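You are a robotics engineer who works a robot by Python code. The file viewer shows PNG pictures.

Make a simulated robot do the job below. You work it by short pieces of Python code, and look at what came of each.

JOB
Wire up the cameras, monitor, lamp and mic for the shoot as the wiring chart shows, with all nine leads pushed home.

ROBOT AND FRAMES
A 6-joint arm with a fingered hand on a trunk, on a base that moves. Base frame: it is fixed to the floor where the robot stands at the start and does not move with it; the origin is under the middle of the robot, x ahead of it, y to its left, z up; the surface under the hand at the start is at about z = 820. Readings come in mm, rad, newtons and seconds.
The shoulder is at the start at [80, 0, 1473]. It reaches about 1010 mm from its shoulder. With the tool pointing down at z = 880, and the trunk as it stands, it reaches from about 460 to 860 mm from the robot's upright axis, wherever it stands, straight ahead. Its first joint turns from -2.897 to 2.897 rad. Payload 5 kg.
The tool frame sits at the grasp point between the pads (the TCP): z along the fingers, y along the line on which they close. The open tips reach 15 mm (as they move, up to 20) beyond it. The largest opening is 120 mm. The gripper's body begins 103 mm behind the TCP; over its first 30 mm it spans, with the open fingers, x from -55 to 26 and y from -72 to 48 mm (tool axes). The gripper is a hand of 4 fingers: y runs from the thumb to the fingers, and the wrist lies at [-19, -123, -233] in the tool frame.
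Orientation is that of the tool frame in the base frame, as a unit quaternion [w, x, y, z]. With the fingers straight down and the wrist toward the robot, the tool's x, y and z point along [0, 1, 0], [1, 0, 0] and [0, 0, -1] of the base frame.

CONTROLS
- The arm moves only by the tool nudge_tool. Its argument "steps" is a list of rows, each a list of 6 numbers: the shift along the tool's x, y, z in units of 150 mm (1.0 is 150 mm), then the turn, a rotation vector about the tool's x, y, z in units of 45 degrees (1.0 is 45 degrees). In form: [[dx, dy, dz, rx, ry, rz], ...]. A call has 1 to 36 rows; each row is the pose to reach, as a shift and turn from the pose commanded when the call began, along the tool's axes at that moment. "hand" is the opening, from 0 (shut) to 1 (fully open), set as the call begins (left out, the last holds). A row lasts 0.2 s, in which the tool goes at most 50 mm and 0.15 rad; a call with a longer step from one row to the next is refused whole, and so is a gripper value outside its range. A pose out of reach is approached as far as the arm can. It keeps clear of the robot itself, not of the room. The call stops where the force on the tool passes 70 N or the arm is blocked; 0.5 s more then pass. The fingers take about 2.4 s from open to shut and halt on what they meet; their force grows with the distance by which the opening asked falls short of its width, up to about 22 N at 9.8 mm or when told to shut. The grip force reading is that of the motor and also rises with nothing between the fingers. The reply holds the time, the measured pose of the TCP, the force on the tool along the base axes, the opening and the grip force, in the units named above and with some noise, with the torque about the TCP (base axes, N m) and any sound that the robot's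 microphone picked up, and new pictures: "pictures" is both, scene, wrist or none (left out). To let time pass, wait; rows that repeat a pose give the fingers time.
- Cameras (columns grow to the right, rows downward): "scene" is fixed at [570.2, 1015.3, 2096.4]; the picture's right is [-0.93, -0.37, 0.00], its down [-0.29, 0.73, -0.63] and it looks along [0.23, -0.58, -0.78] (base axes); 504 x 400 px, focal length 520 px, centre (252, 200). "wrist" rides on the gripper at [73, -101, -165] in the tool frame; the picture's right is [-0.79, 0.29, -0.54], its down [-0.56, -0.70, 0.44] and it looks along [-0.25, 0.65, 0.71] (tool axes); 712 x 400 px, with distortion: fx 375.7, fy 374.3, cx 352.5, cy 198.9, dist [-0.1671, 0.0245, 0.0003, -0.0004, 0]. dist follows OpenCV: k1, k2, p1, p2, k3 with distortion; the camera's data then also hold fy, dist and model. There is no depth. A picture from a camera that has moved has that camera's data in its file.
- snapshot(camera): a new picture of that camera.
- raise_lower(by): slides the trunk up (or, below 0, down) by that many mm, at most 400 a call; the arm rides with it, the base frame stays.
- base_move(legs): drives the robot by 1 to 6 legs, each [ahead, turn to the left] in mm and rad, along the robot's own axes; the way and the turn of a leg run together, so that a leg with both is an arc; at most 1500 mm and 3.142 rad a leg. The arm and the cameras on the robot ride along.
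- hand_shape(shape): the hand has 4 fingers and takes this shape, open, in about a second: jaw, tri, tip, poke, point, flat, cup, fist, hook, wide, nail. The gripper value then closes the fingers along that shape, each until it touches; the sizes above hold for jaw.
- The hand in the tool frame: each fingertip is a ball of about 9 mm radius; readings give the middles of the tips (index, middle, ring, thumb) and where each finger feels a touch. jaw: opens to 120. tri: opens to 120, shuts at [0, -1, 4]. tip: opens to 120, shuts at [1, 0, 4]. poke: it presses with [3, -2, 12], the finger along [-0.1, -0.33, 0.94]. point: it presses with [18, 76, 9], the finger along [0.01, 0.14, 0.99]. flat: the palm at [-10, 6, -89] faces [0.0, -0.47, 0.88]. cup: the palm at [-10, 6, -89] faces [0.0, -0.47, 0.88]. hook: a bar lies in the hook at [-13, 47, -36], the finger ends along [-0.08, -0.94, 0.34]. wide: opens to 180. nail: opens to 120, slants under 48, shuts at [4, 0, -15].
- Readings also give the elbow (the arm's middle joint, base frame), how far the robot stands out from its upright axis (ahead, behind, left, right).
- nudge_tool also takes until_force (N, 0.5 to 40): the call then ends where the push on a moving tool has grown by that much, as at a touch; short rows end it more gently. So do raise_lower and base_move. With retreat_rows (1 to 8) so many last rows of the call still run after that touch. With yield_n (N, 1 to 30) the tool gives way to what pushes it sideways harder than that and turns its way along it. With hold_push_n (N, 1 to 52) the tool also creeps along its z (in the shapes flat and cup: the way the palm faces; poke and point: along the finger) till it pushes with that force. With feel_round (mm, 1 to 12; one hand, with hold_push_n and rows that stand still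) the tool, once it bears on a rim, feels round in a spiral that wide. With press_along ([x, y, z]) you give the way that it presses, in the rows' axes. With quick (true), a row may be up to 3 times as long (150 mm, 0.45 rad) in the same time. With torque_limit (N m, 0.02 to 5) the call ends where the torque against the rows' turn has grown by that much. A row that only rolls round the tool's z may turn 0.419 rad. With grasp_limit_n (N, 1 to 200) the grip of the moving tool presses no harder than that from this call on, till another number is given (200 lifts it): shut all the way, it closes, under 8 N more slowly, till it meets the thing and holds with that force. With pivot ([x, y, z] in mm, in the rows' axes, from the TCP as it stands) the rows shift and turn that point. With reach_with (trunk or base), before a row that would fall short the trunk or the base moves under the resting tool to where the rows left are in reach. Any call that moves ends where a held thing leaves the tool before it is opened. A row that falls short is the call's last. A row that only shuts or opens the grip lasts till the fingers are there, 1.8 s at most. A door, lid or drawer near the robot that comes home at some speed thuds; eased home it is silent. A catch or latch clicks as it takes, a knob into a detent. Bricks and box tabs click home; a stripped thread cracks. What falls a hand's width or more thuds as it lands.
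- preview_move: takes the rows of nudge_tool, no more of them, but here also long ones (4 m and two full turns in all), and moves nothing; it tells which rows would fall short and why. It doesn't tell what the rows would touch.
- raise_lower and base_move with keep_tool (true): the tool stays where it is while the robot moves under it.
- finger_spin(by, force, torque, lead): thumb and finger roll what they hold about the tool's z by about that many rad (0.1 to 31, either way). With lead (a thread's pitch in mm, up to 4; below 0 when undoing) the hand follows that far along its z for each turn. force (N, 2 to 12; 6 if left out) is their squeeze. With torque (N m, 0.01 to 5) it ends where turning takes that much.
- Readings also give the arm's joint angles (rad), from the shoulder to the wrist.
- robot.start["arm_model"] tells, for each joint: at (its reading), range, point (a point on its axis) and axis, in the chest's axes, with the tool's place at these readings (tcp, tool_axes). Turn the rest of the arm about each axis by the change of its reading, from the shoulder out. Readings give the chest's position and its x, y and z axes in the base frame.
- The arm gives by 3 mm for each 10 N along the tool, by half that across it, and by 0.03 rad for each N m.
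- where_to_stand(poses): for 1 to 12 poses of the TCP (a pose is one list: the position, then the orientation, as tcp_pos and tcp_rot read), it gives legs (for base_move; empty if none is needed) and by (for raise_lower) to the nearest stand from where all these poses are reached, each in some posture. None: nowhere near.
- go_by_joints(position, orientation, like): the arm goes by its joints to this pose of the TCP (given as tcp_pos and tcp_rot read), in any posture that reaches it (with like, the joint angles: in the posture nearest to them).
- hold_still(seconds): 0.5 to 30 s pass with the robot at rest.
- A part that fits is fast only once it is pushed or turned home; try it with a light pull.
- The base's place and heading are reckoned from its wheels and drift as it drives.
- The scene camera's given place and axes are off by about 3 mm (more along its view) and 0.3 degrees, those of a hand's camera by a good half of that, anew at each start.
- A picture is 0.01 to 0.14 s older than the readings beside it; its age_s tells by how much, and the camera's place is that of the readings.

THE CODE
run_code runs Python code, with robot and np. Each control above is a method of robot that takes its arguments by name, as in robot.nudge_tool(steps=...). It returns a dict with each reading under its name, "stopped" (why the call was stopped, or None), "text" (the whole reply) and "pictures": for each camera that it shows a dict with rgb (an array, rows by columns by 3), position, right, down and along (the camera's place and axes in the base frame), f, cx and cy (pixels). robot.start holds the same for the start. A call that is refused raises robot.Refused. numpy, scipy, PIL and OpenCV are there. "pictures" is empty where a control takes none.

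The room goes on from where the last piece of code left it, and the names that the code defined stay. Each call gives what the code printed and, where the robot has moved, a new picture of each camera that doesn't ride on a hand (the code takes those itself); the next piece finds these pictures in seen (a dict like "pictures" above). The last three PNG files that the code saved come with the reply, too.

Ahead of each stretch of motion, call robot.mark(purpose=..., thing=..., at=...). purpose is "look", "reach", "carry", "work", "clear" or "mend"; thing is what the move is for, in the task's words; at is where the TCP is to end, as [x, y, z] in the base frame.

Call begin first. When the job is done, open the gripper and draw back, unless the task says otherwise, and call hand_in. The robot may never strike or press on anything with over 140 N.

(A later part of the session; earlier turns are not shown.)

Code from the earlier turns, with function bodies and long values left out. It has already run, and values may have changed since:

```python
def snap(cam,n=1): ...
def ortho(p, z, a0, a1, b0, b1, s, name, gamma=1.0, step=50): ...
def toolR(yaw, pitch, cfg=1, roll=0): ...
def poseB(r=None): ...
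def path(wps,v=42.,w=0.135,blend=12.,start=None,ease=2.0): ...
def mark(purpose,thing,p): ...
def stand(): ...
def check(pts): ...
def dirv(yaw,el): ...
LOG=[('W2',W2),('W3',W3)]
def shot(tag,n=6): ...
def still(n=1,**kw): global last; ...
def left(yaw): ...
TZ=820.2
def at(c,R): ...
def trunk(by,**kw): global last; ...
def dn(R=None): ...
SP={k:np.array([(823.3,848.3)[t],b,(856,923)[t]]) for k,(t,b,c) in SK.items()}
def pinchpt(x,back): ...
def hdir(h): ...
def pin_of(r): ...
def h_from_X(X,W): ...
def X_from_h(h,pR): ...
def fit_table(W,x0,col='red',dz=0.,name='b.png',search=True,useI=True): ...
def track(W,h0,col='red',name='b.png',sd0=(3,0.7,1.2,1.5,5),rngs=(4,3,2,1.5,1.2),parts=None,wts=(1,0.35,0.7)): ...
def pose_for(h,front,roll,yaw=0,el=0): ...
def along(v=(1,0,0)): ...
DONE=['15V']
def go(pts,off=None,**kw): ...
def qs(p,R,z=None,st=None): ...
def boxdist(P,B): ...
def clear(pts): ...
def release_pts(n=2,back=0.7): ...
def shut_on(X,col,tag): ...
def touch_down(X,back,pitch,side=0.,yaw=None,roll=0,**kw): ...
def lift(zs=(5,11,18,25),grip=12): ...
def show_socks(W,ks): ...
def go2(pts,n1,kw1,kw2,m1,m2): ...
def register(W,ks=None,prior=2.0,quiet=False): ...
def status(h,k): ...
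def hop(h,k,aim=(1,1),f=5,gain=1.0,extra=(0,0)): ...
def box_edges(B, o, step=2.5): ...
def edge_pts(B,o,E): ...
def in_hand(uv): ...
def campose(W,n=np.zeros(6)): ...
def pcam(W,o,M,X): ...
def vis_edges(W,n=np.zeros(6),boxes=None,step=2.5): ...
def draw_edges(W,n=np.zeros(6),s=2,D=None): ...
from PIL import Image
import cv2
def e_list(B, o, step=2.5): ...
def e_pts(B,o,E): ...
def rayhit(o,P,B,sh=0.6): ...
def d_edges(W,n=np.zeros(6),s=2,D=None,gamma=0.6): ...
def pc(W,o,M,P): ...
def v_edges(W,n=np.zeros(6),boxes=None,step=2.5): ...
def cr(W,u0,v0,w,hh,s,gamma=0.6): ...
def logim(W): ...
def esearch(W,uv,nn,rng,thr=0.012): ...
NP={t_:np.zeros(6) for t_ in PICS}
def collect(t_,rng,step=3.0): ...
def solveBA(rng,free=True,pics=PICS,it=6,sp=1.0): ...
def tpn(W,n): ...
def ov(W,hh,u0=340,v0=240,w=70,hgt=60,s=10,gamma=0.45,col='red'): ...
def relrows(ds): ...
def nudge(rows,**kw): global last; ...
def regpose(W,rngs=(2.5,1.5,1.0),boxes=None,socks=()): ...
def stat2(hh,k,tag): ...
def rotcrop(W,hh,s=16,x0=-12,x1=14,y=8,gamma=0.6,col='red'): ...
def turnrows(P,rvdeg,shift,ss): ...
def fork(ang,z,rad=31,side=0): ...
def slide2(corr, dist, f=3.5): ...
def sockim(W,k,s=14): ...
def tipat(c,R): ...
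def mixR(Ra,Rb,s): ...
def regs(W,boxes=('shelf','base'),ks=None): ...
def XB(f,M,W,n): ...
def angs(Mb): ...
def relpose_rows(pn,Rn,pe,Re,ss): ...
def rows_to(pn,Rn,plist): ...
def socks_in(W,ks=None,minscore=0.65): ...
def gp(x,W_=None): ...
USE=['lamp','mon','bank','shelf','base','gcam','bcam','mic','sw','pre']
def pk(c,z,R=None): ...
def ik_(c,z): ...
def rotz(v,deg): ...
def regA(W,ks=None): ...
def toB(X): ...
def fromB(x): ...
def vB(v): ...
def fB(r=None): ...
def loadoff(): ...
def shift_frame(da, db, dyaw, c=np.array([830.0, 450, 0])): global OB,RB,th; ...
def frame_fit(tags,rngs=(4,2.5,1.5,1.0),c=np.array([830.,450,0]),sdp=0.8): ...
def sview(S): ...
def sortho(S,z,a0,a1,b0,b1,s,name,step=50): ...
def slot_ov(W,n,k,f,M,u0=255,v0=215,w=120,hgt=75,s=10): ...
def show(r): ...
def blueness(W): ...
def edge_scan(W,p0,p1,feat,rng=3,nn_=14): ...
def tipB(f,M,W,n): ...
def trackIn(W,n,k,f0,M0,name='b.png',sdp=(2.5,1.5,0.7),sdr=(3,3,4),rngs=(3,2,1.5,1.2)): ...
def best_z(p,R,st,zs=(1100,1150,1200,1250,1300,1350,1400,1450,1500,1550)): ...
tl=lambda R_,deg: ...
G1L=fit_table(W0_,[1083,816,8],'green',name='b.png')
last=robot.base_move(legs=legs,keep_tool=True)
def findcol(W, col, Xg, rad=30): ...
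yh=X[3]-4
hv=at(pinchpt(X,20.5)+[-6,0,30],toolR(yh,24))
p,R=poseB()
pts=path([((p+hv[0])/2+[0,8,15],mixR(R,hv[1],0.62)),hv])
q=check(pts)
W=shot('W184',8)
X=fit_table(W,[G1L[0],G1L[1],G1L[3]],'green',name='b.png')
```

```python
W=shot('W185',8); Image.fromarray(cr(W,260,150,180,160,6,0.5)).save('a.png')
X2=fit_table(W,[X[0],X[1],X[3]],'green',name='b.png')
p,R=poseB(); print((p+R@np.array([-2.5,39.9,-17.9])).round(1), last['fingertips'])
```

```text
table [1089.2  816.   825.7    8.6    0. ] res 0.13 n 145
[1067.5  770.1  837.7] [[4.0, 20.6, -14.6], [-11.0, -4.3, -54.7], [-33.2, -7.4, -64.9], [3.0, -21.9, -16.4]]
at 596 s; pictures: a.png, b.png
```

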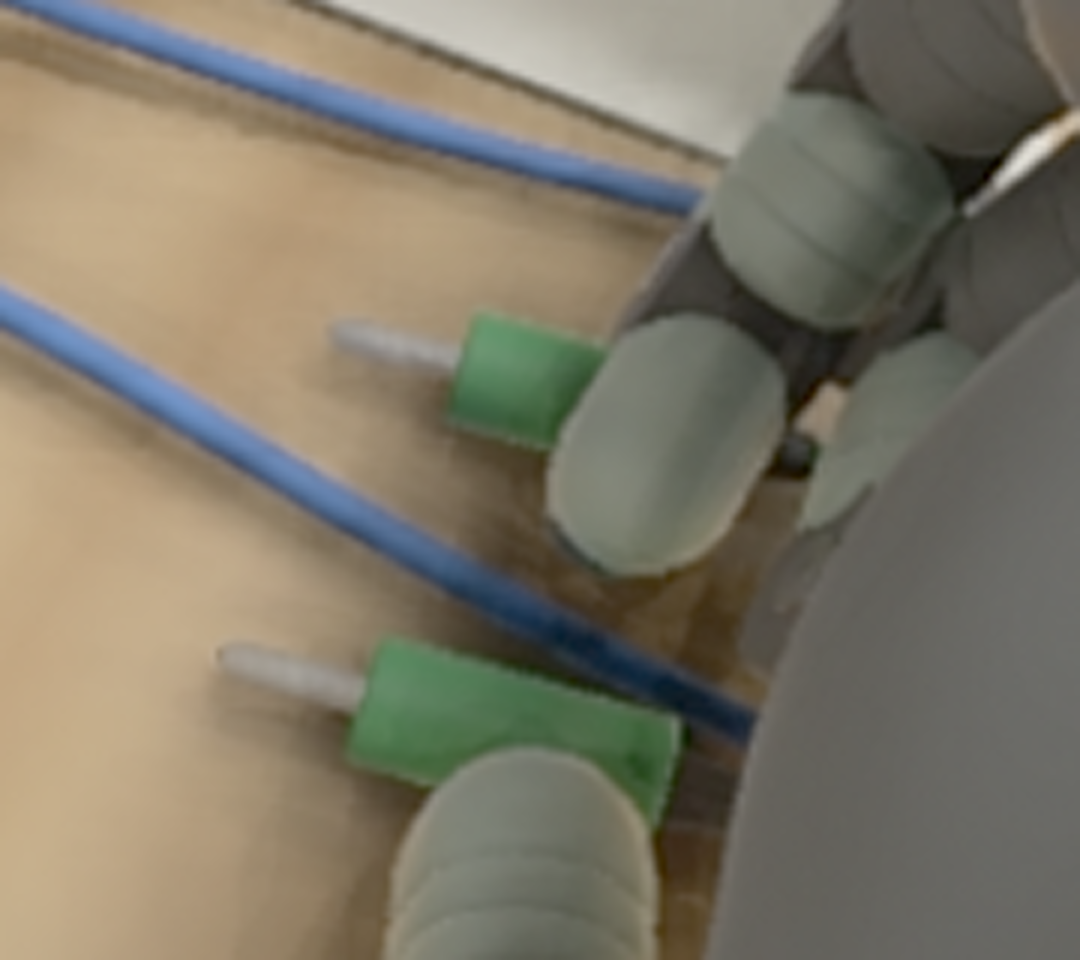

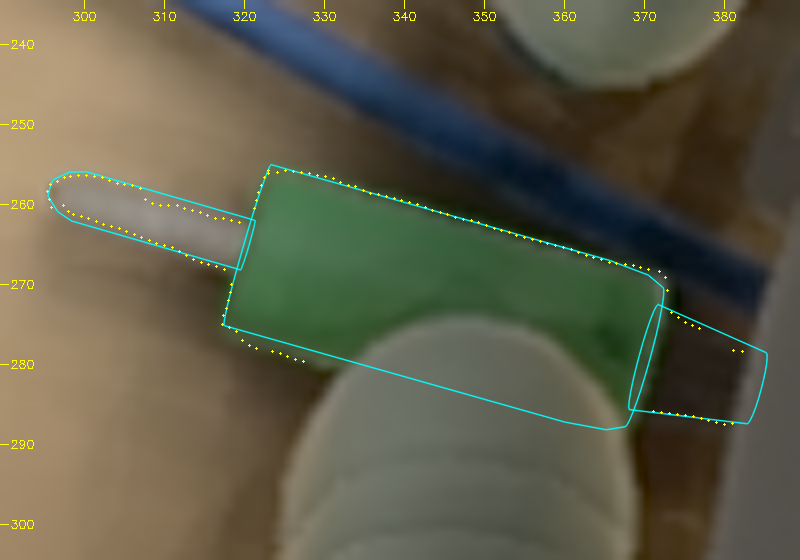

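```python
lf=left(4.0)
ds=[lf*3+[0,0,1.0],lf*9+[-1,0,1.0],lf*15+[-1,0,0.5],lf*18.5+[-1,0,-1.5],lf*19+[-1,0,-5],lf*19+[-1,0,-8.5],lf*19+[-1,0,-11]]
nudge(relrows(ds),until_force=3)
p,R=poseB(); print((p+R@pin_of(last)).round(1),[round((p+R@np.array(last['fingertips'][i]))[2]-TZ,1) for i in(0,3)])
W=shot('W186',8); Image.fromarray(cr(W,260,150,180,160,6,0.5)).save('a.png')
g=findcol(W,'green',[X[0],X[1]+8,X[3]],rad=20); print(g)
X2=fit_table(W,[X[0],X[1]+11,X[3]+3],'green',name='b.png')
```

```text
t 598.3 p [1069.   828.9  816. ] F [0.7 0.8 1. ] w 23.2 gf 0.0 stop stopped in row 7: the force on the
[1065.7  828.4  831.7] [np.float64(10.8), np.float64(12.1)]
[1085.326  825.51    12.895]
table [1085.8  825.4  825.7   10.8    0. ] res 0.31 n 175
at 598 s; pictures: scene, a.png, b.png
```

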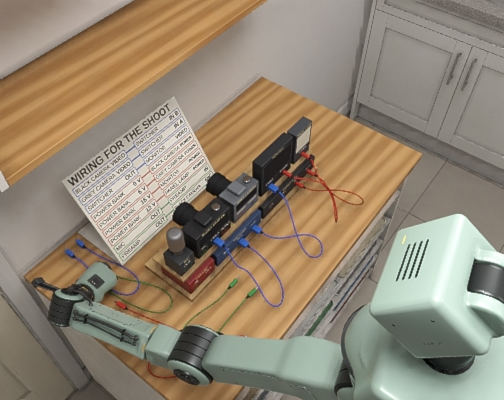

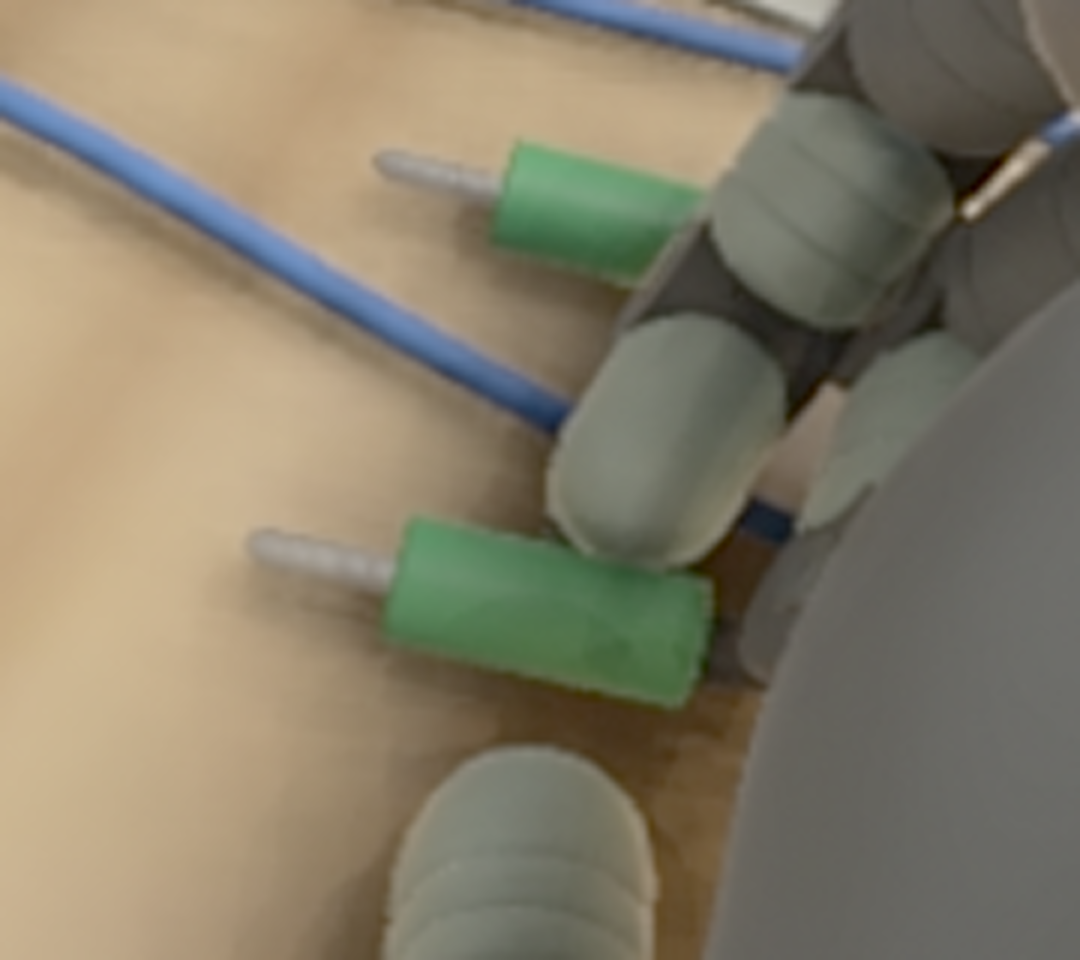

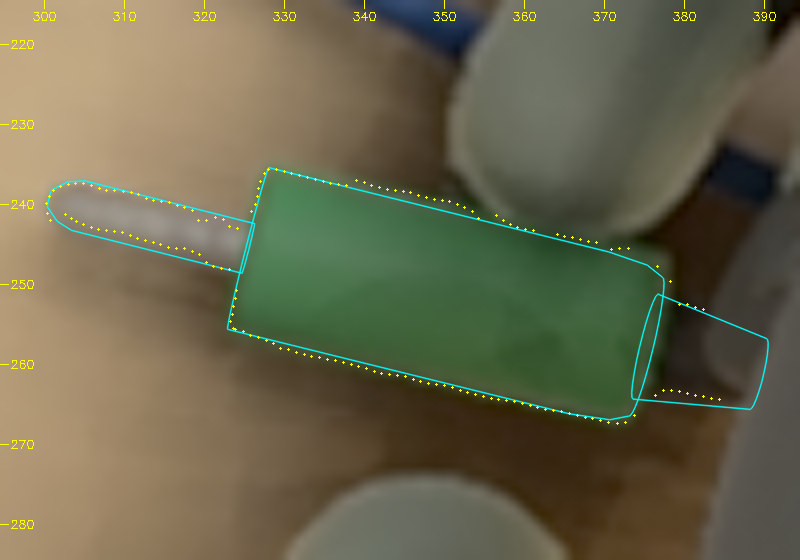

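```python
still(2,hand=0,grasp_limit_n=5,hold_push_n=3,press_along=dn())
still(3,hand=0,grasp_limit_n=15,hold_push_n=3,press_along=dn())
W=shot('W187',10)
g=findcol(W,'green',[X2[0],X2[1]+7,X2[3]],rad=20); print(g)
X3=fit_table(W,[X2[0],X2[1]+7.5,X2[3]],'green',dz=0.5,name='b.png'); h0=h_from_X(X3,W); pin=pin_of(last); s=(pin-h0[:3])@hdir(h0)
print('h',h0.round(1),'back',round(-s,1),'axis-pin',(h0[:3]+s*hdir(h0)-pin).round(1), last['fingertips'])
Image.fromarray(cr(W,260,150,180,160,6,0.5)).save('a.png')
```

```text
t 600.3 p [1068.9  829.1  816.1] F [-0.5  0.1  2.4] w 3.7 gf 4.8 stop 
   | mean F [-0.1 -0.4  2.8]
   | touch: [[2.7, 2.9, -11.8], -, -, [3.9, -8.0, -10.5]]
t 601.2 p [1069.2  829.2  815.7] F [-0.3 -0.7  2.3] w 3.2 gf 15.0 stop 
   | mean F [ 0.5 -0.4  2.4]
   | touch: [[3.4, 2.4, -11.5], -, -, [5.6, -7.9, -10.9]]
[1084.606  845.469   68.412]
table [1085.   833.9  826.2   10.2    0. ] res 0.18 n 119
h [19.  -3.5 -3.  -6.  24.2] back 18.7 axis-pin [-1.9  0.7  4.4] [[5.5, 8.3, -14.3], [-10.9, -3.1, -69.6], [-33.2, -5.9, -77.6], [2.5, -14.6, -15.7]]
at 601 s; pictures: scene, b.png, a.png
```

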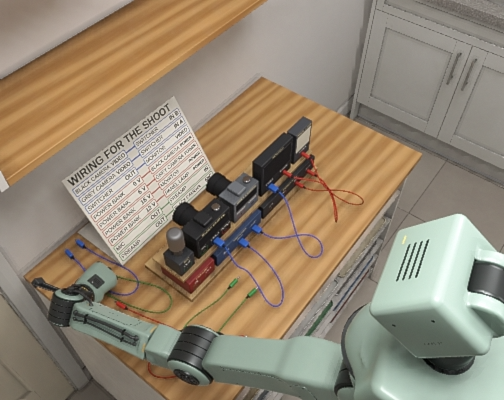

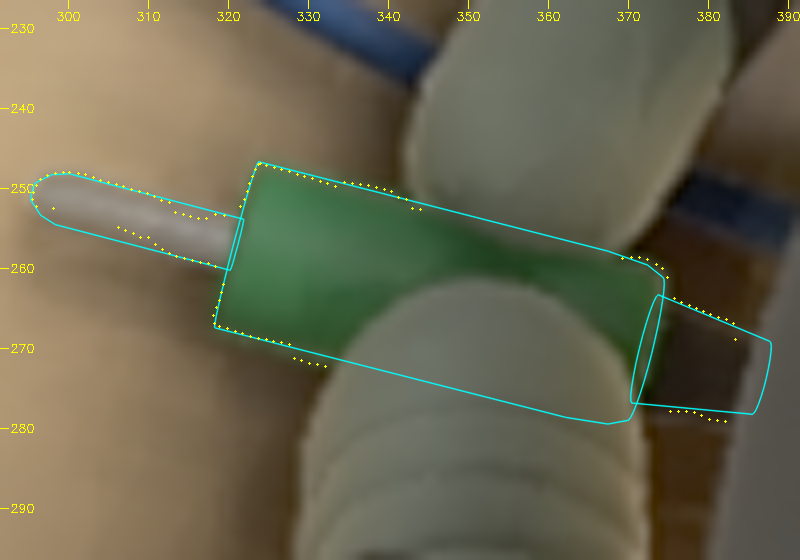

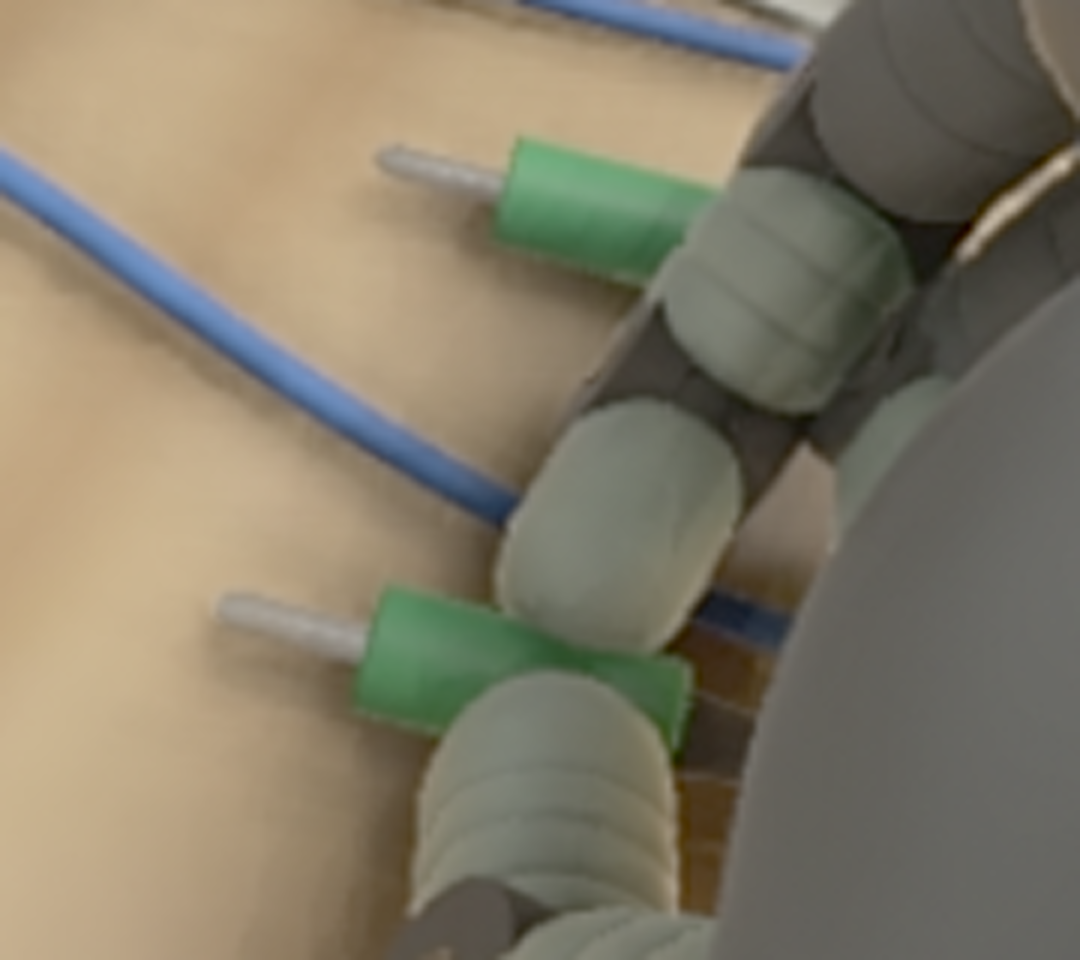

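```python
col='green'; k='PRE_IN'
p,R=poseB()
pe,Re=pose_for(h0,SP[k]+[-32,0,1],0)
print(pe.round(1), qs(pe,Re))
Rm=tl(Re,22)
wps=[(p+[-3,0,45],R),(np.array([930,815,930.]),tl(R,10)),(np.array([720,775,1000.]),Rm)]
pts=lift()+path(wps,start=lift()[-1])
q=check(pts); clear(pts); print(q.round(2)[::3])
for P_ in ([700,770,1000],[660,760,1000],[640,760,1040],[640,760,960]):
    print(P_,[qs(np.array(P_,float),tl(Re,t_)) for t_ in (10,22,35)])
```

```text
[775.7 655.9 847.2] (array([-0.04,  0.06,  2.05, -0.72, -1.75,  1.6 ]), np.float64(0.25))
n 15 qmin [-0.49  0.02  0.71 -1.05 -1.95  1.73] qmax [-0.25  0.84  2.46 -0.72 -1.35  2.  ] nan 0 maxstep 0.28
clearance cam, wrist, body [236. 207.  71.] at rows [7 0 9]
[[-0.25  0.84  0.71 -0.74 -1.35  2.  ]
 [-0.25  0.83  0.79 -0.73 -1.4   1.95]
 [-0.28  0.58  1.39 -0.74 -1.61  1.79]
 [-0.33  0.32  1.93 -0.83 -1.76  1.73]
 [-0.43  0.11  2.31 -0.96 -1.89  1.76]]
[700, 770, 1000] [(array([-0.45,  0.12,  2.48, -1.08, -2.15,  1.52]), np.float64(-0.14)), (array([-0.51, -0.02,  2.52, -1.06, -1.96,  1.78]), np.float64(0.04)), (array([-0.58, -0.18,  2.5 , -1.1 , -1.75,  2.08]), np.float64(0.06))]
[660, 760, 1000] [(array([-0.49,  0.04,  2.59, -1.12, -2.18,  1.5 ]), np.float64(-0.17)), (array([-0.57, -0.12,  2.61, -1.1 , -1.99,  1.79]), np.float64(-0.05)), (array([-0.65, -0.28,  2.59, -1.14, -1.79,  2.13]), np.float64(-0.02))]
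[640, 760, 1040] [(array([-0.53,  0.14,  2.68, -1.29, -2.26,  1.29]), np.float64(-0.25)), (array([-0.62, -0.03,  2.72, -1.23, -2.09,  1.61]), np.float64(-0.15)), (array([-0.71, -0.23,  2.7 , -1.23, -1.89,  1.98]), np.float64(-0.14))]
[640, 760, 960] [(array([-0.53, -0.1 ,  2.57, -1.05, -2.12,  1.68]), np.float64(-0.11)), (array([-0.62, -0.25,  2.58, -1.07, -1.94,  1.98]), np.float64(-0.01)), (array([-0.71, -0.4 ,  2.53, -1.14, -1.76,  2.31]), np.float64(0.04))]
at 601 s; pictures: none, as the robot has not moved
```

```python
for z_ in (1400,1440):
    for P_ in ([740,740,1000],[700,740,1000],[700,740,1060],[740,740,1100],[670,730,980],[650,720,920]):
        print(z_,P_,[ (lambda r_:(r_[0][[1,2,4]].tolist(),float(r_[1])) if r_ else None)(qs(np.array(P_,float),tl(Re,t_),z=z_)) for t_ in (10,22,30)])
    print('pick2',qs(*at([1005,762,TZ+6],toolR(3,24)),z=z_), 'PRE_IN',qs(pe,Re,z=z_))
```

```text
1400 [740, 740, 1000] [([-0.0, 2.28, -1.89], 0.12), ([-0.13, 2.3, -1.69], 0.26), ([-0.2, 2.29, -1.55], 0.28)]
1400 [700, 740, 1000] [([-0.09, 2.37, -1.92], 0.09), ([-0.22, 2.39, -1.72], 0.18), ([-0.3, 2.37, -1.59], 0.2)]
1400 [700, 740, 1060] [([0.03, 2.47, -2.05], -0.05), ([-0.12, 2.5, -1.85], 0.06), ([-0.21, 2.5, -1.71], 0.07)]
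1400 [740, 740, 1100] [([0.2, 2.42, -2.1], -0.09), ([0.06, 2.47, -1.9], 0.09), ([-0.04, 2.48, -1.76], 0.08)]
1400 [670, 730, 980] [([-0.2, 2.41, -1.88], 0.13), ([-0.33, 2.41, -1.68], 0.16), ([-0.41, 2.38, -1.55], 0.19)]
1400 [650, 720, 920] [([-0.33, 2.32, -1.72], 0.25), ([-0.44, 2.29, -1.54], 0.27), ([-0.5, 2.25, -1.43], 0.31)]
pick2 (array([-0.17,  0.61,  0.87, -0.74, -1.25,  2.  ]), np.float64(0.52)) PRE_IN (array([-0.04, -0.  ,  1.86, -0.7 , -1.56,  1.77]), np.float64(0.45))
1440 [740, 740, 1000] [([-0.06, 2.2, -1.8], 0.2), ([-0.17, 2.21, -1.61], 0.35), ([-0.24, 2.2, -1.48], 0.37)]
1440 [700, 740, 1000] [([-0.15, 2.29, -1.83], 0.18), ([-0.27, 2.29, -1.64], 0.27), ([-0.34, 2.27, -1.51], 0.3)]
1440 [700, 740, 1060] [([-0.05, 2.41, -1.96], 0.04), ([-0.19, 2.43, -1.76], 0.14), ([-0.28, 2.41, -1.63], 0.15)]
1440 [740, 740, 1100] [([0.11, 2.37, -2.02], -0.01), ([-0.03, 2.41, -1.82], 0.15), ([-0.12, 2.41, -1.67], 0.15)]
1440 [670, 730, 980] [([-0.25, 2.32, -1.78], 0.22), ([-0.37, 2.31, -1.59], 0.26), ([-0.43, 2.27, -1.48], 0.29)]
1440 [650, 720, 920] [([-0.36, 2.22, -1.64], 0.35), ([-0.45, 2.18, -1.46], 0.38), ([-0.5, 2.13, -1.37], 0.42)]
pick2 (array([-0.17,  0.66,  0.64, -0.79, -1.13,  2.13]), np.float64(0.29)) PRE_IN (array([-0.04, -0.01,  1.75, -0.71, -1.47,  1.85]), np.float64(0.54))
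at 601 s; pictures: none, as the robot has not moved
```

```python
mark('carry','green lead plug to PREAMP IN',pose_for(h0,SP[k],0)[0])
p,R=poseB()
pts=lift()+path([(p+[-6,0,48],R),(np.array([900,805,905.]),tl(R,10))],start=lift()[-1])
go(pts)
trunk(100)
pts=path([(np.array([700,745,1050.]),tl(Re,22))]); q=check(pts); clear(pts)
go(pts)
W=shot('W188',8); S=snap('scene',12)
Image.fromarray(W['rgb']).save('a.png'); sortho(S,TZ+4,700,1240,600,940,2,'b.png')
```

```text
t 603.8 p [900.3 806.2 903.6] F [ 0.8 -0.2 -1. ] w 2.6 gf 14.8 stop 
   | touch: [[3.0, 2.7, -11.5], -, -, [5.1, -8.2, -11.3]]
t 605.7 p [ 899.3  805.7 1001.5] F [ 1.   0.1 -0.3] w 2.6 gf 14.6 stop 
   | touch: [[3.2, 2.7, -11.1], -, -, [5.0, -8.2, -10.9]]
n 7 qmin [-0.43 -0.15  1.87 -0.96 -1.82  1.75] qmax [-0.32  0.28  2.46 -0.8  -1.7   1.92] nan 0 maxstep 0.12
clearance cam, wrist, body [266. 255.  93.] at rows [0 0 0]
t 607.7 p [ 700.9  746.4 1051.3] F [ 0.3  0.3 -0.1] w 2.5 gf 14.9 stop 
   | touch: [[3.0, 3.3, -11.1], -, -, [4.4, -8.3, -10.2]]
at 608 s; pictures: scene, a.png, b.png
```

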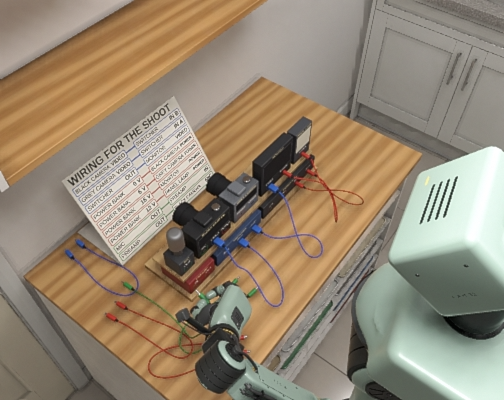

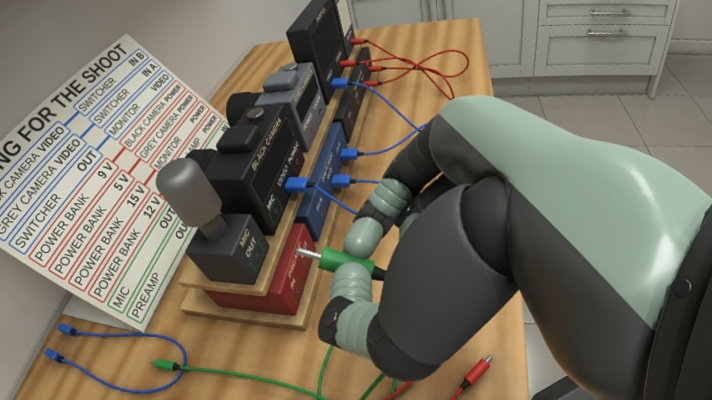

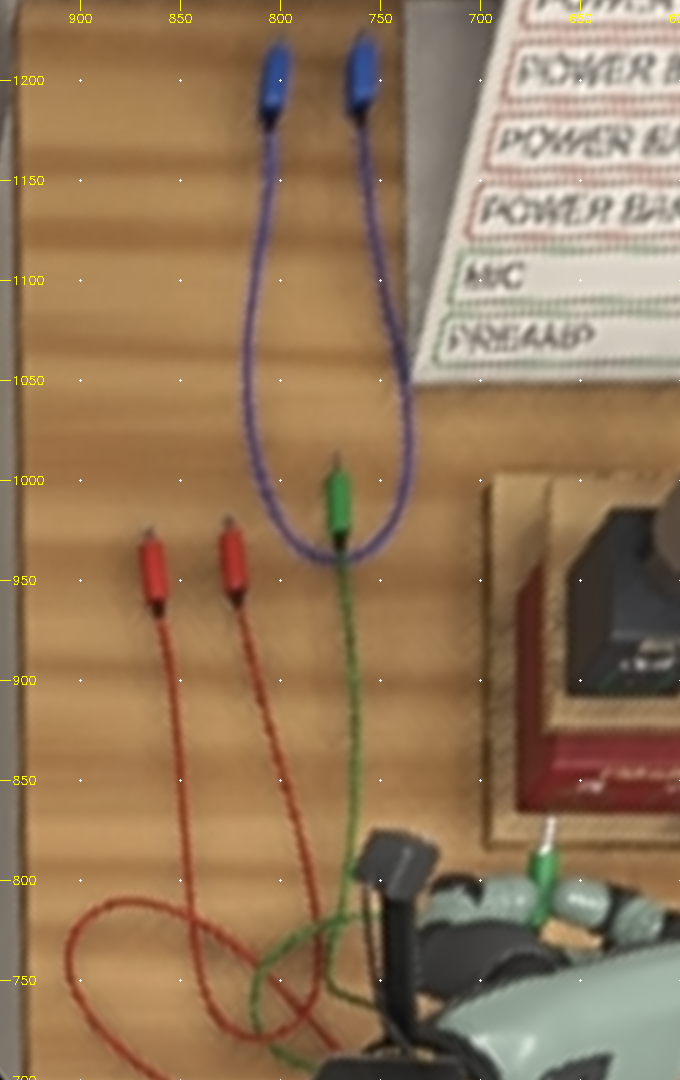

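```python
pe,Re=pose_for(h0,SP[k]+[-28,0,1],0)
pts=path([(pe+[-55,18,60],tl(Re,8)),(pe+[-18,0,4],Re),(pe,Re)],v=38); q=check(pts); clear(pts)
go(pts,until_force=None) if False else go(pts)
W=shot('W189',10); Image.fromarray(W['rgb']).save('a.png')
NP={} if 'NP' not in globals() else NP
n=regA(W)
Image.fromarray(d_edges(W,n)).save('c.png') if isinstance(d_edges(W,n),np.ndarray) else None
h=track(W,h0,'green',sd0=(3,0.7,1.5,0.5,5))
```

```text
n 8 qmin [-0.4  -0.19  1.82 -0.93 -1.8   1.79] qmax [-0.04  0.    2.44 -0.7  -1.53  1.91] nan 0 maxstep 0.13
clearance cam, wrist, body [ 80. 150.  83.] at rows [7 7 7]
t 609.9 p [781.5 654.2 848.1] F [ 0.1 -0.1  0.4] w 2.5 gf 14.4 stop 
   | touch: [[3.6, 3.6, -10.8], -, -, [5.3, -7.7, -11.1]]
reg [-0.6  0.8 -1.   4.3  7.   0.9] sd [0.06 0.07 0.09] 0.3 332 [('MIC_OUT', [0.2, 0.3]), ('BC_MIC', [0.2, -0.5])]
held [19.8 -4.1 -3.4 -5.9 21.6] res 0.11 | back 18.8 axis-pin [-1.9  0.2  4.9] | bench [798.5 656.5 859.3  -0.1   2.6]
at 610 s; pictures: scene, a.png, c.png, b.png
```

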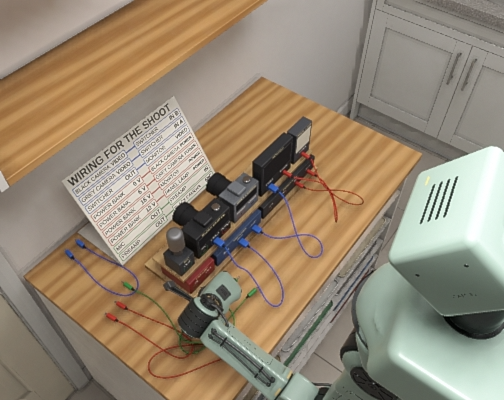

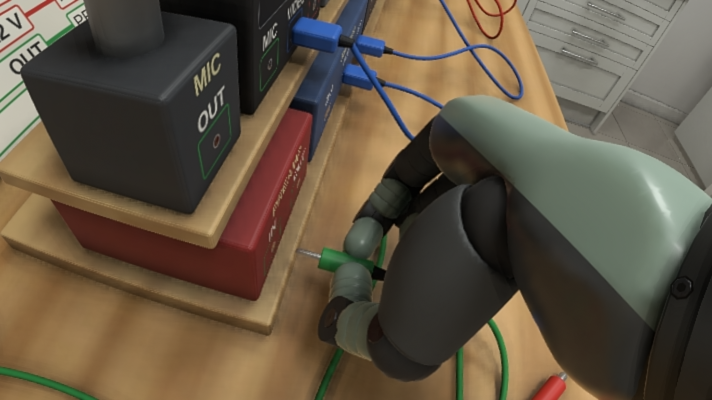

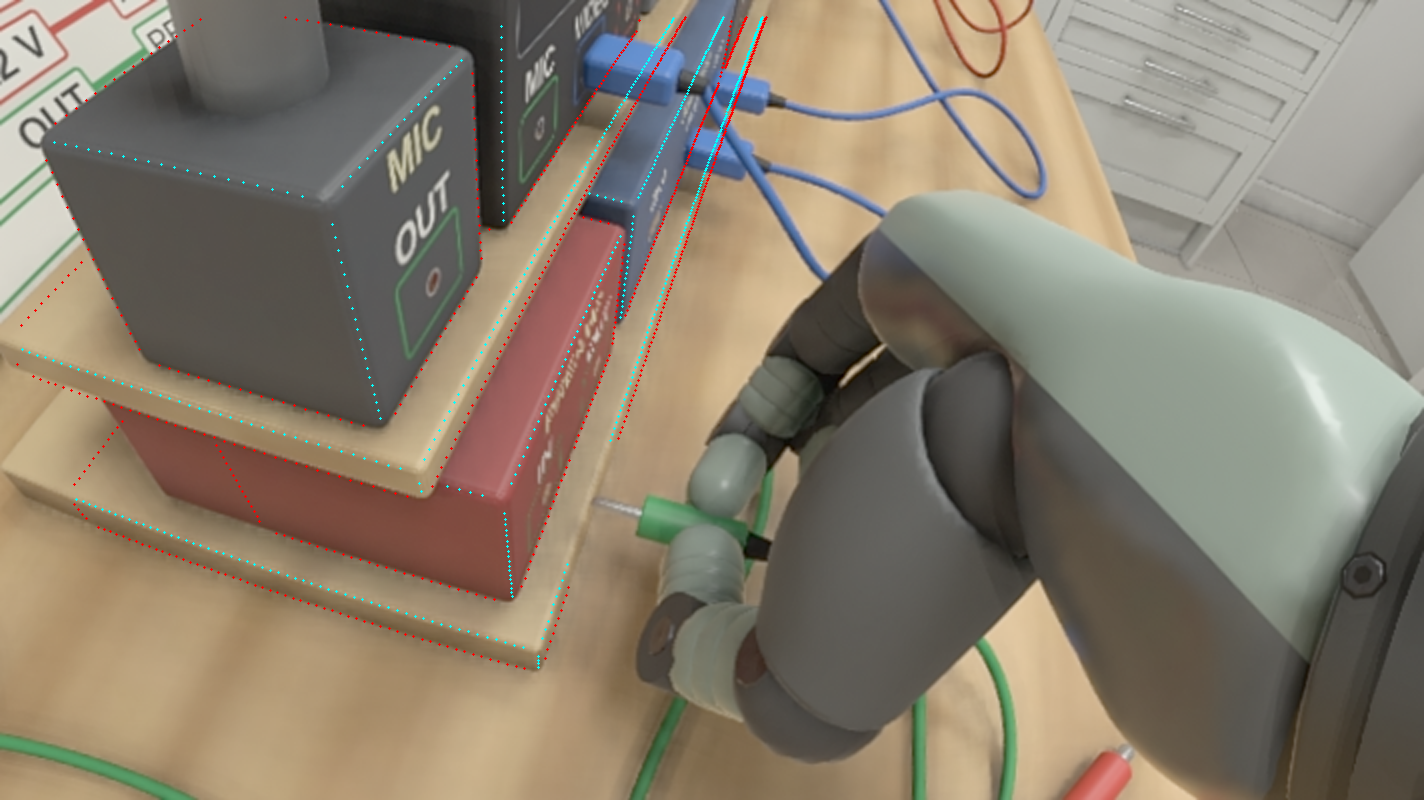

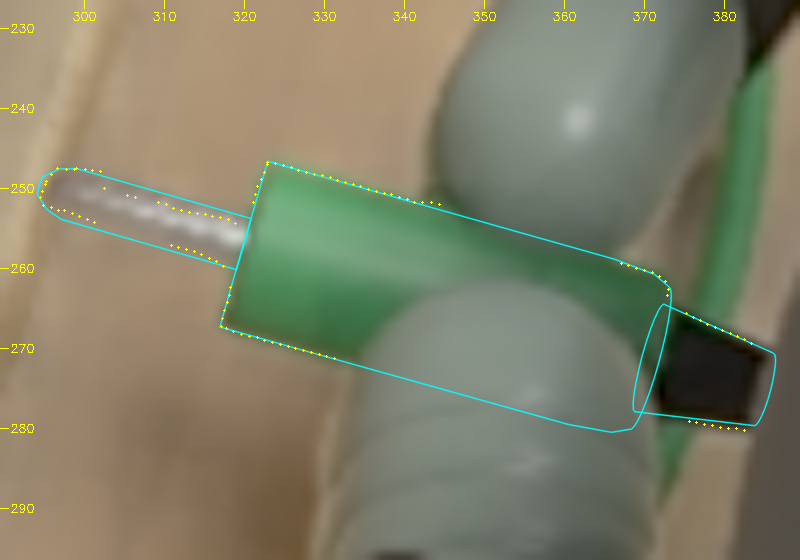

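```python
print(USE)
Xb=X_from_h(h,tpn(W,n)); tip=Xb[:3]+14*dirv(Xb[3],Xb[4]); print('front',(Xb[:3]-SP[k]).round(2),'tip',(tip-SP[k]).round(2),Xb[3:].round(1))
def sock_ov(W,n,ks,u0,v0,w,hg,s=12,gamma=0.6):
    im=cr(W,u0,v0,w,hg,s,gamma).copy(); o,Mc=campose(W,n)
    for k_ in ks:
        ang=np.linspace(0,2*np.pi,40); r_=3.9 if k_[-3:]=='PWR' or k_[-1]=='V' else 2.9
        P=SP[k_]+np.c_[0*ang,r_*np.cos(ang),r_*np.sin(ang)]
        cv2.polylines(im,[((pc(W,o,Mc,P)-[u0,v0]+.5)*s).astype(np.int32)],True,(0,255,255),1)
    return im
A_=sock_ov(W,n,['PRE_IN','PRE_OUT'],250,170,70,100,9); B_=cr(W,250,170,70,100,9)
Image.fromarray(np.hstack([A_,B_])).save('a.png')
A_=sock_ov(W,n,['MIC_OUT','BC_MIC'],190,40,100,130,7); Image.fromarray(A_).save('b.png')
```

```text
['lamp', 'mon', 'bank', 'shelf', 'base', 'gcam', 'bcam', 'mic', 'sw', 'pre']
front [-26.11  -0.54   1.57] tip [-12.12  -0.55   2.11] [-0.   2.2]
at 610 s; pictures: a.png, b.png
```

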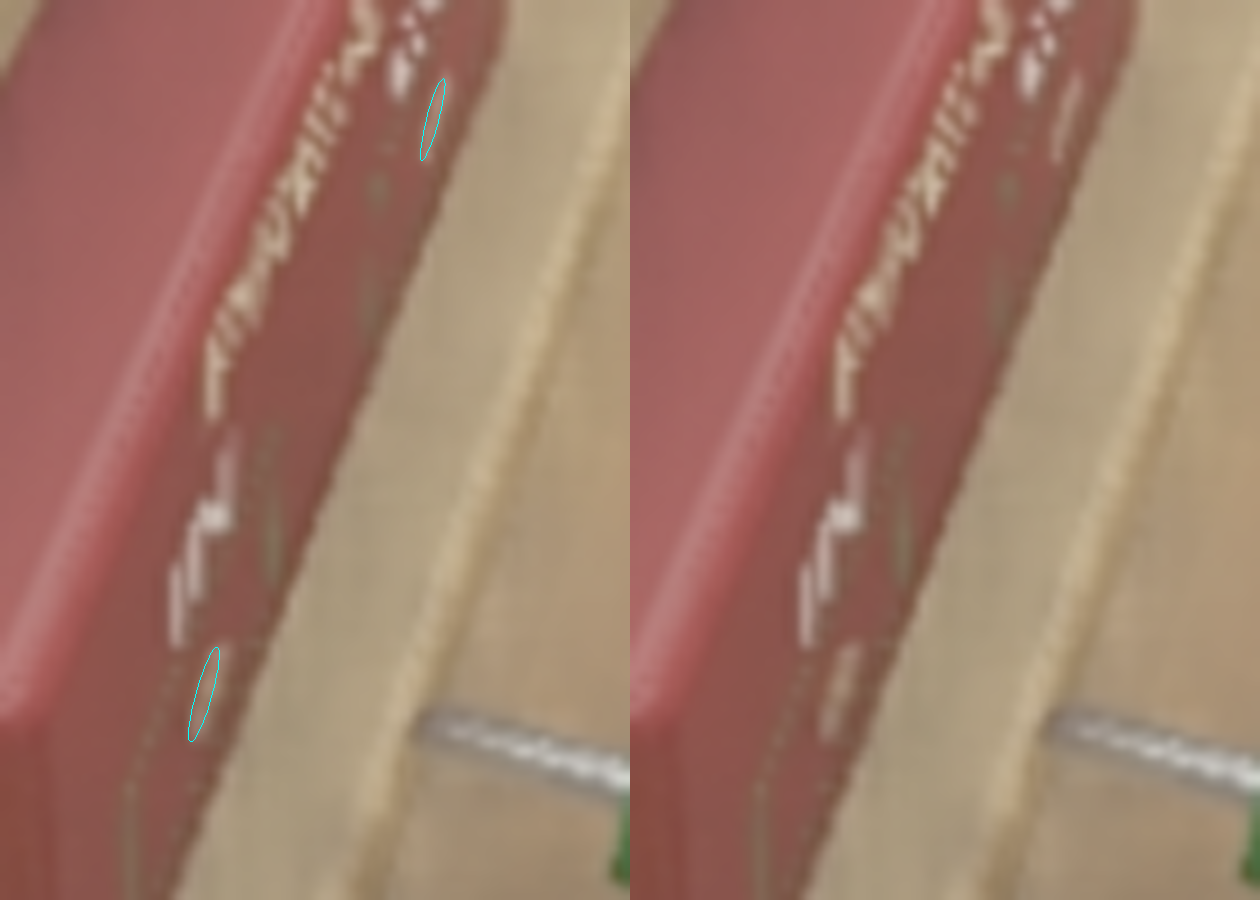

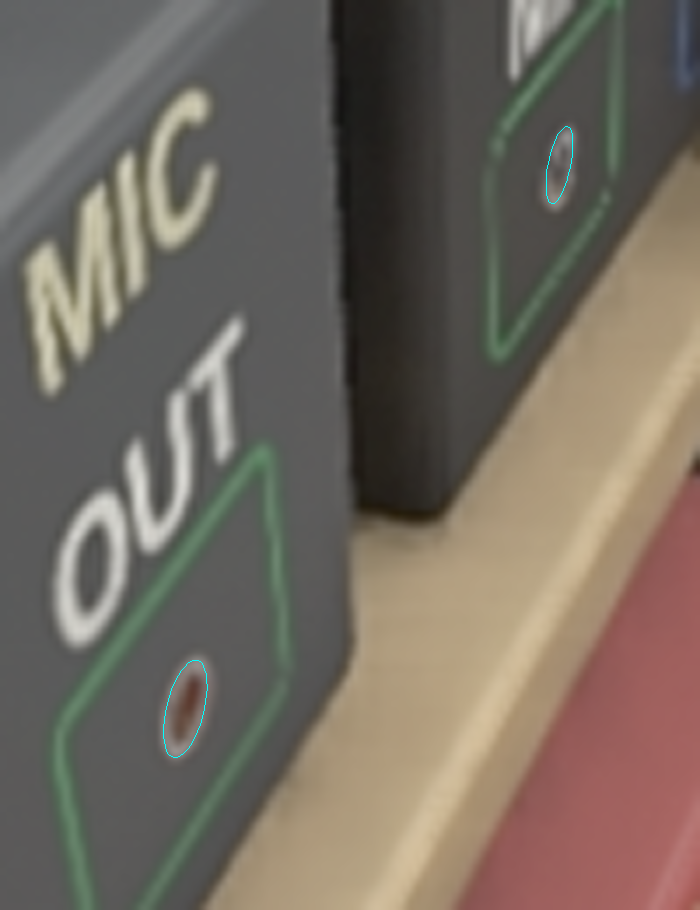

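```python
mark('work','green lead plug into PREAMP IN',poseB()[0]+[26,0.5,-2])
slide2((0.5,-2.1),18.0)
W=shot('W190',10); n=regA(W)
def greenstat(W,n,h,k,tl_=14):
    Xb=X_from_h(h,tpn(W,n)); tip=Xb[:3]+tl_*dirv(Xb[3],Xb[4]); print('front',(Xb[:3]-SP[k]).round(2),'tip',(tip-SP[k]).round(2),Xb[3:].round(1)); return tip-SP[k]
greenstat(W,n,h,k)
Image.fromarray(np.hstack([sock_ov(W,n,[k],275,220,70,60,9),ov(W,h,275,220,110,60,9,0.6,'green')])).save('a.png')
```

```text
t 611.2 p [795.1 653.9 845.2] F [-1.6  0.4  1.3] w 2.5 gf 15.1 stop 
   | touch: [[3.0, 3.1, -10.9], -, -, [3.9, -8.3, -11.0]]
reg [ 1.1  1.7 -0.6  3.5  5.   0.9] sd [0.07 0.07 0.08] 0.32 317 [('MIC_OUT', [0.3, 0.1])]
front [-10.86   0.11  -0.89] tip [ 3.12  0.1  -0.32] [-0.   2.3]
at 611 s; pictures: scene, a.png
```

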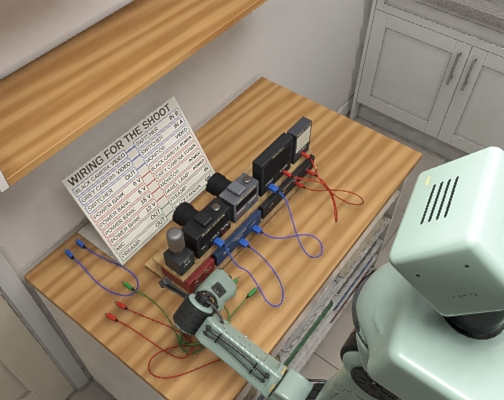

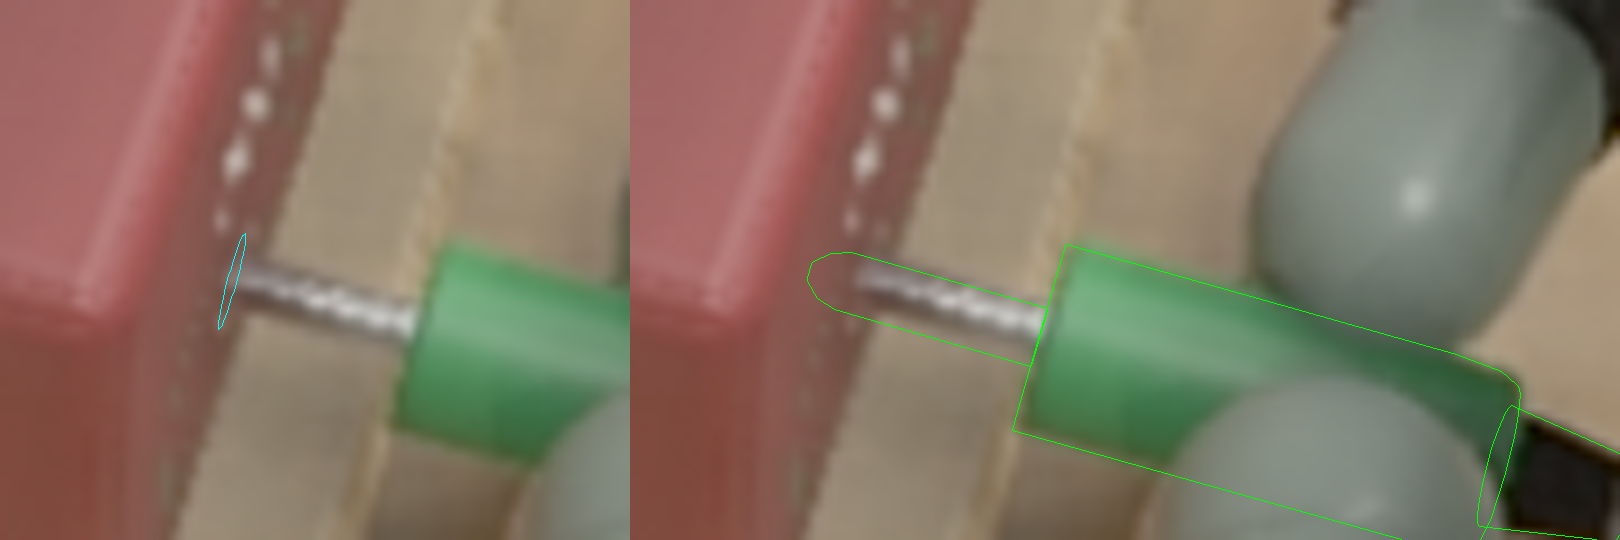

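```python
nudge(relrows([[3,0,0.3],[6,0,0.6],[8,0,0.7],[9,0,0.7],[9,0,0.7],[9,0,0.7]]),hand=0,grasp_limit_n=22,hold_push_n=17,press_along=along())
W=shot('W191',10); n=regA(W)
greenstat(W,n,h,k)
Image.fromarray(np.hstack([sock_ov(W,n,[k],285,220,70,60,9),ov(W,h,285,220,110,60,9,0.6,'green')])).save('a.png')
```

```text
t 612.6 p [810.3 653.8 846.4] F [-12.4  -0.9   0.8] w 1.8 gf 21.8 stop 
   | mean F [-9.4 -0.4  0.9]
   | touch: [[5.5, 2.5, -10.6], -, -, [4.0, -7.7, -9.6]]
   | heard: snap
reg [-1.5  1.4 -1.2  4.6  4.9  2.9] sd [0.07 0.07 0.08] 0.29 379 []
front [ 1.76 -0.29 -0.34] tip [15.75 -0.32  0.19] [-0.1  2.2]
at 613 s; pictures: scene, a.png
```

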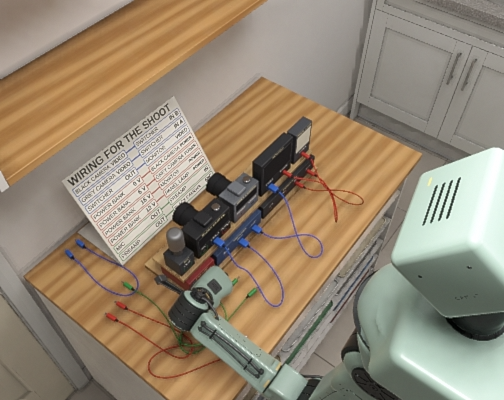

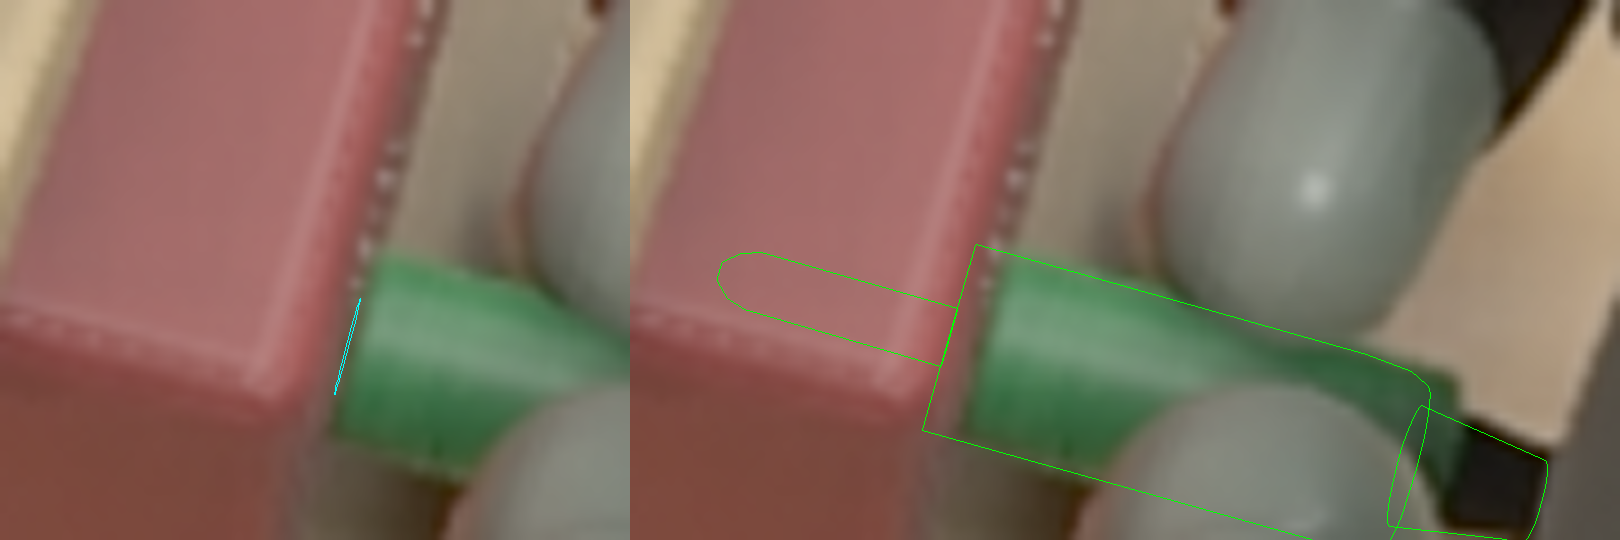

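```python
DONE.append('PRE_IN')
p0,R0,rel=release_pts(2,0.7); off=loadoff()
Xg=np.array([1001.,769,TZ+5.7,2,0])
hv=at(pinchpt(Xg,20.5)+[-6,0,30],toolR(Xg[3]-5,24))
wps=[(p0+[-14,0,16],R0),(p0+[-35,15,50],R0),(np.array([800,775,895.]),mixR(R0,hv[1],0.5)),(np.array([930,778,870.]),hv[1]),hv]
pts=path(wps,start=(p0,R0)); q=check(rel+pts); clear(pts)
mark('clear','green lead plug in PREAMP IN',pts[1][0])
go(rel+pts[:2],off=off,hand=22/120)
mark('reach','other plug of the green lead',at(pinchpt(Xg,20.5),hv[1])[0])
go(path(wps[2:]))
W=shot('W192',8); Image.fromarray(W['rgb']).save('a.png')
X=fit_table(W,[Xg[0],Xg[1],Xg[3]],'green',name='b.png')
ortho(W,TZ+4,930,1060,700,860,6,'c.png',step=10)
```

```text
n 12 qmin [-0.31  0.03  1.02 -0.76 -1.77  1.74] qmax [-0.03  0.55  1.92 -0.7  -1.42  2.04] nan 0 maxstep 0.2
clearance cam, wrist, body [ 72. 135.  34.] at rows [0 0 9]
t 614.0 p [777.  670.  885.8] F [-1.5  0.1 -0.6] w 22.9 gf 0.1 stop 
t 616.3 p [976.6 767.6 844.2] F [-0.3  0.   0.9] w 22.8 gf 0.0 stop 
table [998.6 767.  825.7   0.7   0. ] res 0.11 n 91
at 616 s; pictures: scene, a.png, b.png, c.png
```

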